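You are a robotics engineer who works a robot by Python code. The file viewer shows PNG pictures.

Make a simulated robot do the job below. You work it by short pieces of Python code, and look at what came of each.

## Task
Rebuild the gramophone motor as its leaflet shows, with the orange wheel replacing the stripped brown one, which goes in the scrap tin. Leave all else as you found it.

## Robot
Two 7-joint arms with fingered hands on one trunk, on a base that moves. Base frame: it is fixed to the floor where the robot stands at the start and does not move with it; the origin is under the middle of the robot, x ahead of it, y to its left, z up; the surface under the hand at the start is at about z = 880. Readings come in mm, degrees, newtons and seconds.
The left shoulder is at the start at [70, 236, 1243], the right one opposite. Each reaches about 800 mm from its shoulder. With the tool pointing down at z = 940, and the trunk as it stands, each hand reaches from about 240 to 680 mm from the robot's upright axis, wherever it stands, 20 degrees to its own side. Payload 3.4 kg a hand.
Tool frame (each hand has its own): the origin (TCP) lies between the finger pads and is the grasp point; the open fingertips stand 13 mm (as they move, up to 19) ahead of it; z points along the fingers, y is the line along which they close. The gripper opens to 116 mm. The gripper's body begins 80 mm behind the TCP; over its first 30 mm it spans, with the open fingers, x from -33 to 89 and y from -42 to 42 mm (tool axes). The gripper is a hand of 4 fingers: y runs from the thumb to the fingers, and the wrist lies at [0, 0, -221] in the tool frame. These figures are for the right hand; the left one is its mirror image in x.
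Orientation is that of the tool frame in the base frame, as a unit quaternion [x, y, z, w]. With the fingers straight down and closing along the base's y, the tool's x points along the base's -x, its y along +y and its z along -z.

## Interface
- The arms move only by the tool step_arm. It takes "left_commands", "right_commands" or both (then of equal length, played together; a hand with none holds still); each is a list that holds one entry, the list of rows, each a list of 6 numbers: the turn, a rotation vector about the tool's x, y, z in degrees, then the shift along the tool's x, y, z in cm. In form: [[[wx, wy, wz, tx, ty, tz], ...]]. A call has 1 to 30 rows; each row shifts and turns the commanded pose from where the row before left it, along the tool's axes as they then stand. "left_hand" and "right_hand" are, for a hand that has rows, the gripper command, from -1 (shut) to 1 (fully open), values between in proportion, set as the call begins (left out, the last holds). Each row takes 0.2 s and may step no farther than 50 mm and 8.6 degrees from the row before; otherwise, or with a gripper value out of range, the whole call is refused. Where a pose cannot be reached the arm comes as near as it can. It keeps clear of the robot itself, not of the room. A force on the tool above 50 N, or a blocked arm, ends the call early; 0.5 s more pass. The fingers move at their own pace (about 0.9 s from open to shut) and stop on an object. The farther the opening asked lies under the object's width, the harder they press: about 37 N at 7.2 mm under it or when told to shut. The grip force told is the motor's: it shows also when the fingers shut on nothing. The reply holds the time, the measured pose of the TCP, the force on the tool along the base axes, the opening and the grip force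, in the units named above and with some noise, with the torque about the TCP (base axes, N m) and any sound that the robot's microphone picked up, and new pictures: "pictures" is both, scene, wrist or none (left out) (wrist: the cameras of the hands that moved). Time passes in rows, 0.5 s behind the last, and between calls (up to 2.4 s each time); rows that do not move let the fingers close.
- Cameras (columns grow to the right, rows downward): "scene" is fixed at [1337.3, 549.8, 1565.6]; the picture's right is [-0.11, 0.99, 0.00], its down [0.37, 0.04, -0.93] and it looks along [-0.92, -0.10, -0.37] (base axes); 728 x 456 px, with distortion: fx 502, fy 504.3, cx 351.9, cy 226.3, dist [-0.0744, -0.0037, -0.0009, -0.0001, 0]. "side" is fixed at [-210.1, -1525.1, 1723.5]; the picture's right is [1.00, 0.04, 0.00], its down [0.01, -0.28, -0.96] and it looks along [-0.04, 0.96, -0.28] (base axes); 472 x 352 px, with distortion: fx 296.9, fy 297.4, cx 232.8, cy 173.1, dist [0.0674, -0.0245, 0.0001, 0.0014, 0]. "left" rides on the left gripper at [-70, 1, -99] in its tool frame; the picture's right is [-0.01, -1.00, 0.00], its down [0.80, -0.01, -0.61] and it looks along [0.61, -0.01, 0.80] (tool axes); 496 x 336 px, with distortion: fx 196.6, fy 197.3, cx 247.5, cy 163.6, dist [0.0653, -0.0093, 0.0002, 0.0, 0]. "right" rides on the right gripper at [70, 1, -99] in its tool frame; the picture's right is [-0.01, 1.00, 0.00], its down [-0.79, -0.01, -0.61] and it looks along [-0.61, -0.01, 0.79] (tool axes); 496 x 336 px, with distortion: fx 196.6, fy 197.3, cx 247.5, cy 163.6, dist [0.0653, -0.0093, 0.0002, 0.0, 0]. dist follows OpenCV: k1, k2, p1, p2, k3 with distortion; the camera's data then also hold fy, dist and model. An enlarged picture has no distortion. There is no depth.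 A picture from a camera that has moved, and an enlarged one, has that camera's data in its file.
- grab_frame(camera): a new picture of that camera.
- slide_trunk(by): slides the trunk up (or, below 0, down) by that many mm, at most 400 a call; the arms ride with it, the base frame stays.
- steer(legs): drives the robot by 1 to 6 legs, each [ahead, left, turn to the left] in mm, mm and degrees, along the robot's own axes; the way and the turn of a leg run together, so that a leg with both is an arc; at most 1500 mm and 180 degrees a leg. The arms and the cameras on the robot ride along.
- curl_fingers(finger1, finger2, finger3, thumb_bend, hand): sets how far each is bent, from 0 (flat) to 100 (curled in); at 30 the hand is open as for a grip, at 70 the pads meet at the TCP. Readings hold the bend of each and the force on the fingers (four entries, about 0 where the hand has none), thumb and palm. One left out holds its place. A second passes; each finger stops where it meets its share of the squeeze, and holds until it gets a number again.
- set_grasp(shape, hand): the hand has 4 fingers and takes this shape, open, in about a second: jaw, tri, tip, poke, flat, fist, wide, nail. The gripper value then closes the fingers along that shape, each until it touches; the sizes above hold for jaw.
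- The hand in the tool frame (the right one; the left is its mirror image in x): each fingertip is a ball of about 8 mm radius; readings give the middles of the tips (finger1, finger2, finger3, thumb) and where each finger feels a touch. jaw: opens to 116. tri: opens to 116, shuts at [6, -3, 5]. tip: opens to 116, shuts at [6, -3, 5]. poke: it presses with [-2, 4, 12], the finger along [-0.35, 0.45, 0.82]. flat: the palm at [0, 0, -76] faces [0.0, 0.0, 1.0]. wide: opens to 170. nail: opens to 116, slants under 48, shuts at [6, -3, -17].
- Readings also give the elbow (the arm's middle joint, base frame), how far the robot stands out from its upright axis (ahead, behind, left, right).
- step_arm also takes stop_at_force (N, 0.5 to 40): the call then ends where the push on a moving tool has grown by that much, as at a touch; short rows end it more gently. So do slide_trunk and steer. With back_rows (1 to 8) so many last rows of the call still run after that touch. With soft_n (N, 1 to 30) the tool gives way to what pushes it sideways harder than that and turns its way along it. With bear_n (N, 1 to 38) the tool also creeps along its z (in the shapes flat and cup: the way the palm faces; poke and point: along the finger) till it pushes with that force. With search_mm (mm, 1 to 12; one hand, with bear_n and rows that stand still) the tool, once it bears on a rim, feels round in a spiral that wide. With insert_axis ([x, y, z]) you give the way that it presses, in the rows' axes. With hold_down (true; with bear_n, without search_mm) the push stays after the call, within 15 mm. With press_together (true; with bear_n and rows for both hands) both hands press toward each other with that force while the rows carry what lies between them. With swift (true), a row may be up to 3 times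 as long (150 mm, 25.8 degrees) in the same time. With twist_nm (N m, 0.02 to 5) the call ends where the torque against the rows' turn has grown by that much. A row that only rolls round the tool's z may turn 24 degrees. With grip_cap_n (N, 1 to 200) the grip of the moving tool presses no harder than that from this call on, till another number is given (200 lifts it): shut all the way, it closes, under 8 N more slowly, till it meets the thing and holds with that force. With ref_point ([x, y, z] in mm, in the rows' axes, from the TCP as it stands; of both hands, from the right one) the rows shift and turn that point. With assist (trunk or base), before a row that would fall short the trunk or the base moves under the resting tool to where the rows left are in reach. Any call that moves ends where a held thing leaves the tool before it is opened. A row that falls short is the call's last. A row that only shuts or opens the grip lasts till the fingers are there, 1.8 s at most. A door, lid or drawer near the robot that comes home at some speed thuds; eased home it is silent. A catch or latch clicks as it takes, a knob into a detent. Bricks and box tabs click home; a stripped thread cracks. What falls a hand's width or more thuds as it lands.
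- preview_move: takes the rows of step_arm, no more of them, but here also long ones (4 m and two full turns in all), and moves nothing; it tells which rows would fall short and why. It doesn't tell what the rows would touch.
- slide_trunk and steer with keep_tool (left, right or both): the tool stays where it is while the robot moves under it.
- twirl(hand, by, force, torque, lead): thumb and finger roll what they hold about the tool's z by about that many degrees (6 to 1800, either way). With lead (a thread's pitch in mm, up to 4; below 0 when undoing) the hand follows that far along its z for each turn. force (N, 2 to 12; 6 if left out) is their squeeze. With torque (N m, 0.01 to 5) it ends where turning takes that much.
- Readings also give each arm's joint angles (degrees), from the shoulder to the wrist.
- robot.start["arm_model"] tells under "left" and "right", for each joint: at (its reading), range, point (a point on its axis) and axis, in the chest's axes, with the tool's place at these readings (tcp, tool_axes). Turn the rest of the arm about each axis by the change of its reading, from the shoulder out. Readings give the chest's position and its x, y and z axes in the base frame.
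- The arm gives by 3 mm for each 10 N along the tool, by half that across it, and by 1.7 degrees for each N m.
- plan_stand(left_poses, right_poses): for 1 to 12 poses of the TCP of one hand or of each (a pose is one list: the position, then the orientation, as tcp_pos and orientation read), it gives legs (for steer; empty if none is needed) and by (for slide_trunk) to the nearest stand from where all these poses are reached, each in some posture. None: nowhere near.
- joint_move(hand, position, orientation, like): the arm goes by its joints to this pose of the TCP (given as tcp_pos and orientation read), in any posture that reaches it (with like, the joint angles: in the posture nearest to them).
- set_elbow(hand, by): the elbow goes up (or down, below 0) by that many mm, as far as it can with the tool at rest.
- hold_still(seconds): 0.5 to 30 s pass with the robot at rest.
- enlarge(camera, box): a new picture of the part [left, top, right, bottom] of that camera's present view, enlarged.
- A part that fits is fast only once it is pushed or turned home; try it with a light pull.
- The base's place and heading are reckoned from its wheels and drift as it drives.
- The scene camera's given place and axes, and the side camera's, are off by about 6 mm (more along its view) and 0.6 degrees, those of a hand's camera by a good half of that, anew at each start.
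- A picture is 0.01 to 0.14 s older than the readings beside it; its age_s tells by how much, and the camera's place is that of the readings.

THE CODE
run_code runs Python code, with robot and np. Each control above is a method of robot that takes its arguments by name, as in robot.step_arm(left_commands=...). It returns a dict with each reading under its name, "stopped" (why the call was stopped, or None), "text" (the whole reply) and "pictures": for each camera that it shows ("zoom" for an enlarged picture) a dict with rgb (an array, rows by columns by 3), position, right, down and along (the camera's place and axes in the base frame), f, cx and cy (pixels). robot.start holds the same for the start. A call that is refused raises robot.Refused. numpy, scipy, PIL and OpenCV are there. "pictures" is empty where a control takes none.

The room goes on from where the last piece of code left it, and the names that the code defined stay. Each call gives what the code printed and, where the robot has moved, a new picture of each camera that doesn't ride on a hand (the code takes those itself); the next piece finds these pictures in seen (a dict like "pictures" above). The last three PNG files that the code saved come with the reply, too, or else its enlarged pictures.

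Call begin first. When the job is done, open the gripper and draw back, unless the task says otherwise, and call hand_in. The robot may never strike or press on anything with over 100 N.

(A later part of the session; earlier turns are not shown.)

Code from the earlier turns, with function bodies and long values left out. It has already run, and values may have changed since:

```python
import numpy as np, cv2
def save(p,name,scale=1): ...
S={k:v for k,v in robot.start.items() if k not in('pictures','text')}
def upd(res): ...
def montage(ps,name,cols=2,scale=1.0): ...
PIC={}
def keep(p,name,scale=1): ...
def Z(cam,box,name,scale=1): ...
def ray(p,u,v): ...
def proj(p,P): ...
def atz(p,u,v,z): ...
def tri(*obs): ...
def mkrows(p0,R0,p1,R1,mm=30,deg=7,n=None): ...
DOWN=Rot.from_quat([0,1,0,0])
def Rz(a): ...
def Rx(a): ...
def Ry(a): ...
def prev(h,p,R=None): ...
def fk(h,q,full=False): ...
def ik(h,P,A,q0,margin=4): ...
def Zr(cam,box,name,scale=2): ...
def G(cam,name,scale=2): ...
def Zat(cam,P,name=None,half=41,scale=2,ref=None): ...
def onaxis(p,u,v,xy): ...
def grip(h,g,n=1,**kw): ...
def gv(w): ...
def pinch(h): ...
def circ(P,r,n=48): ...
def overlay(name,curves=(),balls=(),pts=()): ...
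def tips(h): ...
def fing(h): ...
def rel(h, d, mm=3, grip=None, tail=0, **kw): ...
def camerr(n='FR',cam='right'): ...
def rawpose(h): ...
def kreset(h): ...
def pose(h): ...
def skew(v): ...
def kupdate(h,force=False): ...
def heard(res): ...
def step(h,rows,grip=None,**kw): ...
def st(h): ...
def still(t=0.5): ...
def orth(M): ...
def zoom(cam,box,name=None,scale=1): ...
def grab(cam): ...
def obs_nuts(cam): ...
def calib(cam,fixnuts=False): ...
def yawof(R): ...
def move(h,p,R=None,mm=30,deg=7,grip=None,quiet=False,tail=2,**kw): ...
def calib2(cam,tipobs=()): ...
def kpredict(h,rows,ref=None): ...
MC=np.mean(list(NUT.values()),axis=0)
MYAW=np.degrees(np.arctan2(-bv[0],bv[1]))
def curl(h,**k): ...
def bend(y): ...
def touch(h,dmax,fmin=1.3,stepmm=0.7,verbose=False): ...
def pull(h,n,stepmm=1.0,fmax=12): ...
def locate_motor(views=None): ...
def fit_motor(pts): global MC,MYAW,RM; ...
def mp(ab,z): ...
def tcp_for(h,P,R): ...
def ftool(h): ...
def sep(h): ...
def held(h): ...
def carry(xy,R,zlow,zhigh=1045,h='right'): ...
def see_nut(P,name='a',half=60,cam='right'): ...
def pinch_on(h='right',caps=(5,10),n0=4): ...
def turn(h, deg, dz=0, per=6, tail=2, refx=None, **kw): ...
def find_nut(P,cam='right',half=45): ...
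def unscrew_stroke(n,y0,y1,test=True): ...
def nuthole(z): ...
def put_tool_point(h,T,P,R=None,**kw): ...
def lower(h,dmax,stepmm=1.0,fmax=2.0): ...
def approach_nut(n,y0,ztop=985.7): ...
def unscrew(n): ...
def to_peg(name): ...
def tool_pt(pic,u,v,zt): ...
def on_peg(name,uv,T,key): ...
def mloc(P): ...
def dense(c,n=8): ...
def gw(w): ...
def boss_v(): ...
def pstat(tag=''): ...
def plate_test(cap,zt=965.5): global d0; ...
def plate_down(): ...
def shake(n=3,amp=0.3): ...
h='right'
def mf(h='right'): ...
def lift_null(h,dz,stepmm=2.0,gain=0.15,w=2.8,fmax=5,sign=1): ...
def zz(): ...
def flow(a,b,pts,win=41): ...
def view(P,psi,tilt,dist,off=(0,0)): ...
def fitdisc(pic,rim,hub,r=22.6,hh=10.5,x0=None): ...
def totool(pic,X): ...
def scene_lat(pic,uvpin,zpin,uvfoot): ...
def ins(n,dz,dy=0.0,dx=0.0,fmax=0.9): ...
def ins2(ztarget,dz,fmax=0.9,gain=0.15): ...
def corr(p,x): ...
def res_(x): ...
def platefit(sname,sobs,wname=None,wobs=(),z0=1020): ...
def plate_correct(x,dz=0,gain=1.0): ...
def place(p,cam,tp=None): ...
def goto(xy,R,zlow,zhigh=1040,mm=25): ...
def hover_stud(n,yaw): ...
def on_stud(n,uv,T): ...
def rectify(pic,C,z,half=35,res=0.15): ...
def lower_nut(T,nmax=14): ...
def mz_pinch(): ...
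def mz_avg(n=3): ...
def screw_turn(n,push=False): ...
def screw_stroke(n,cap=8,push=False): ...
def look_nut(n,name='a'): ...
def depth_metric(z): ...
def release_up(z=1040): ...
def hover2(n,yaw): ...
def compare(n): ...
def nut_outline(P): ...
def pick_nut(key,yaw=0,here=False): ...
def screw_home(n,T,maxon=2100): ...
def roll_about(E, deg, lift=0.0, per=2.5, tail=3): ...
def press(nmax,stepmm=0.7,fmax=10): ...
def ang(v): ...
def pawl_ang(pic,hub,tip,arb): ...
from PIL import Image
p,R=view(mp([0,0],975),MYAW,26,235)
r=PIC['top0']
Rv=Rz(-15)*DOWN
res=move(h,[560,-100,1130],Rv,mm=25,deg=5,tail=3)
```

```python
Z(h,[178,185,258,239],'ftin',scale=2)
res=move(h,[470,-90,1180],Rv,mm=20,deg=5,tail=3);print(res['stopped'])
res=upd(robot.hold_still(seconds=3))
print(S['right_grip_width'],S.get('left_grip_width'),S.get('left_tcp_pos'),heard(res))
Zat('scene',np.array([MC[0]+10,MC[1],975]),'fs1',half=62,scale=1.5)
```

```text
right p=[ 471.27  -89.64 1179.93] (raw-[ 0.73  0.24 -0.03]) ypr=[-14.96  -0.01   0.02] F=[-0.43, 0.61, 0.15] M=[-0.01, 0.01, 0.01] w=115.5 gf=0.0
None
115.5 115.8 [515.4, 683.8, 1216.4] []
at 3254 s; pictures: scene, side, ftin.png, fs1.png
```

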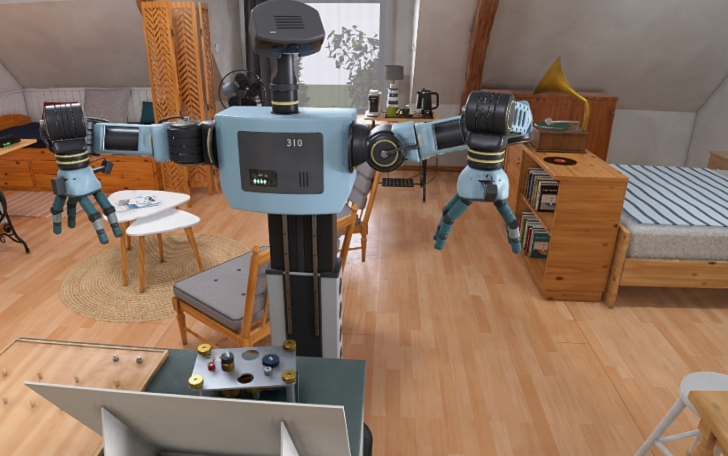

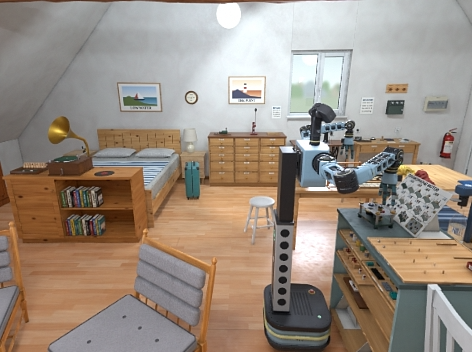

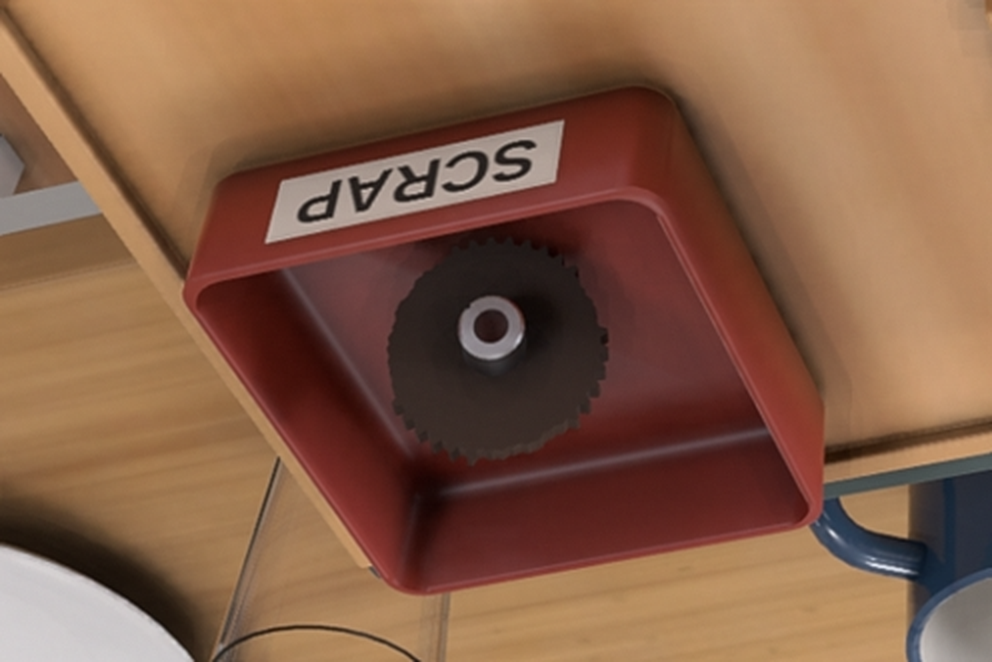

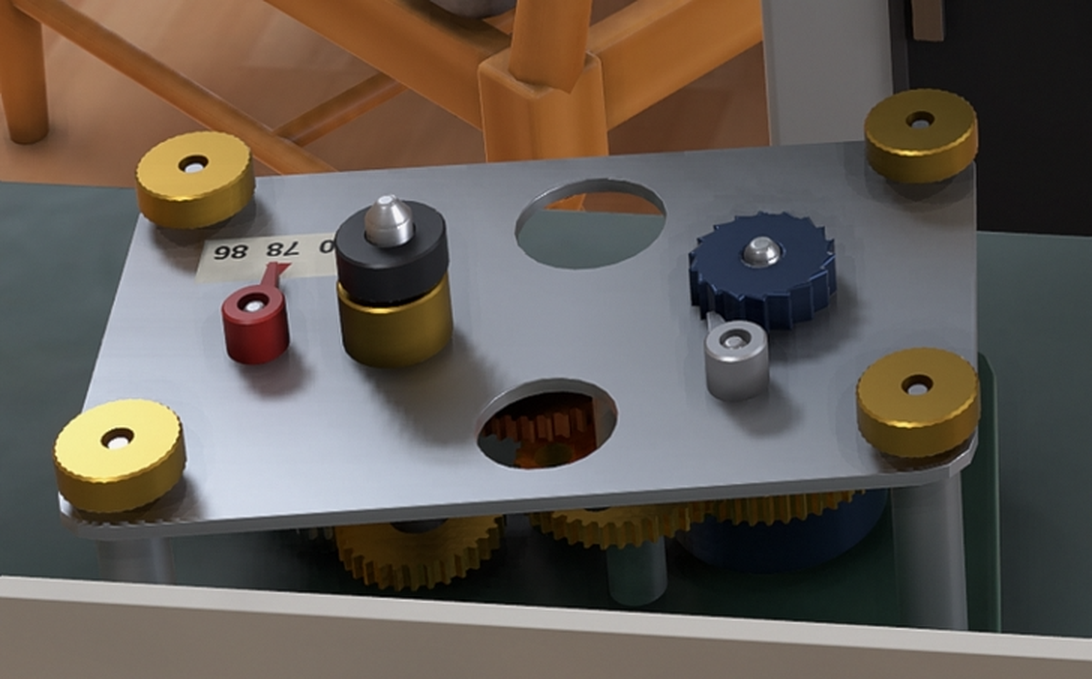

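Request:
hand_in()

```text
Handed in.
```

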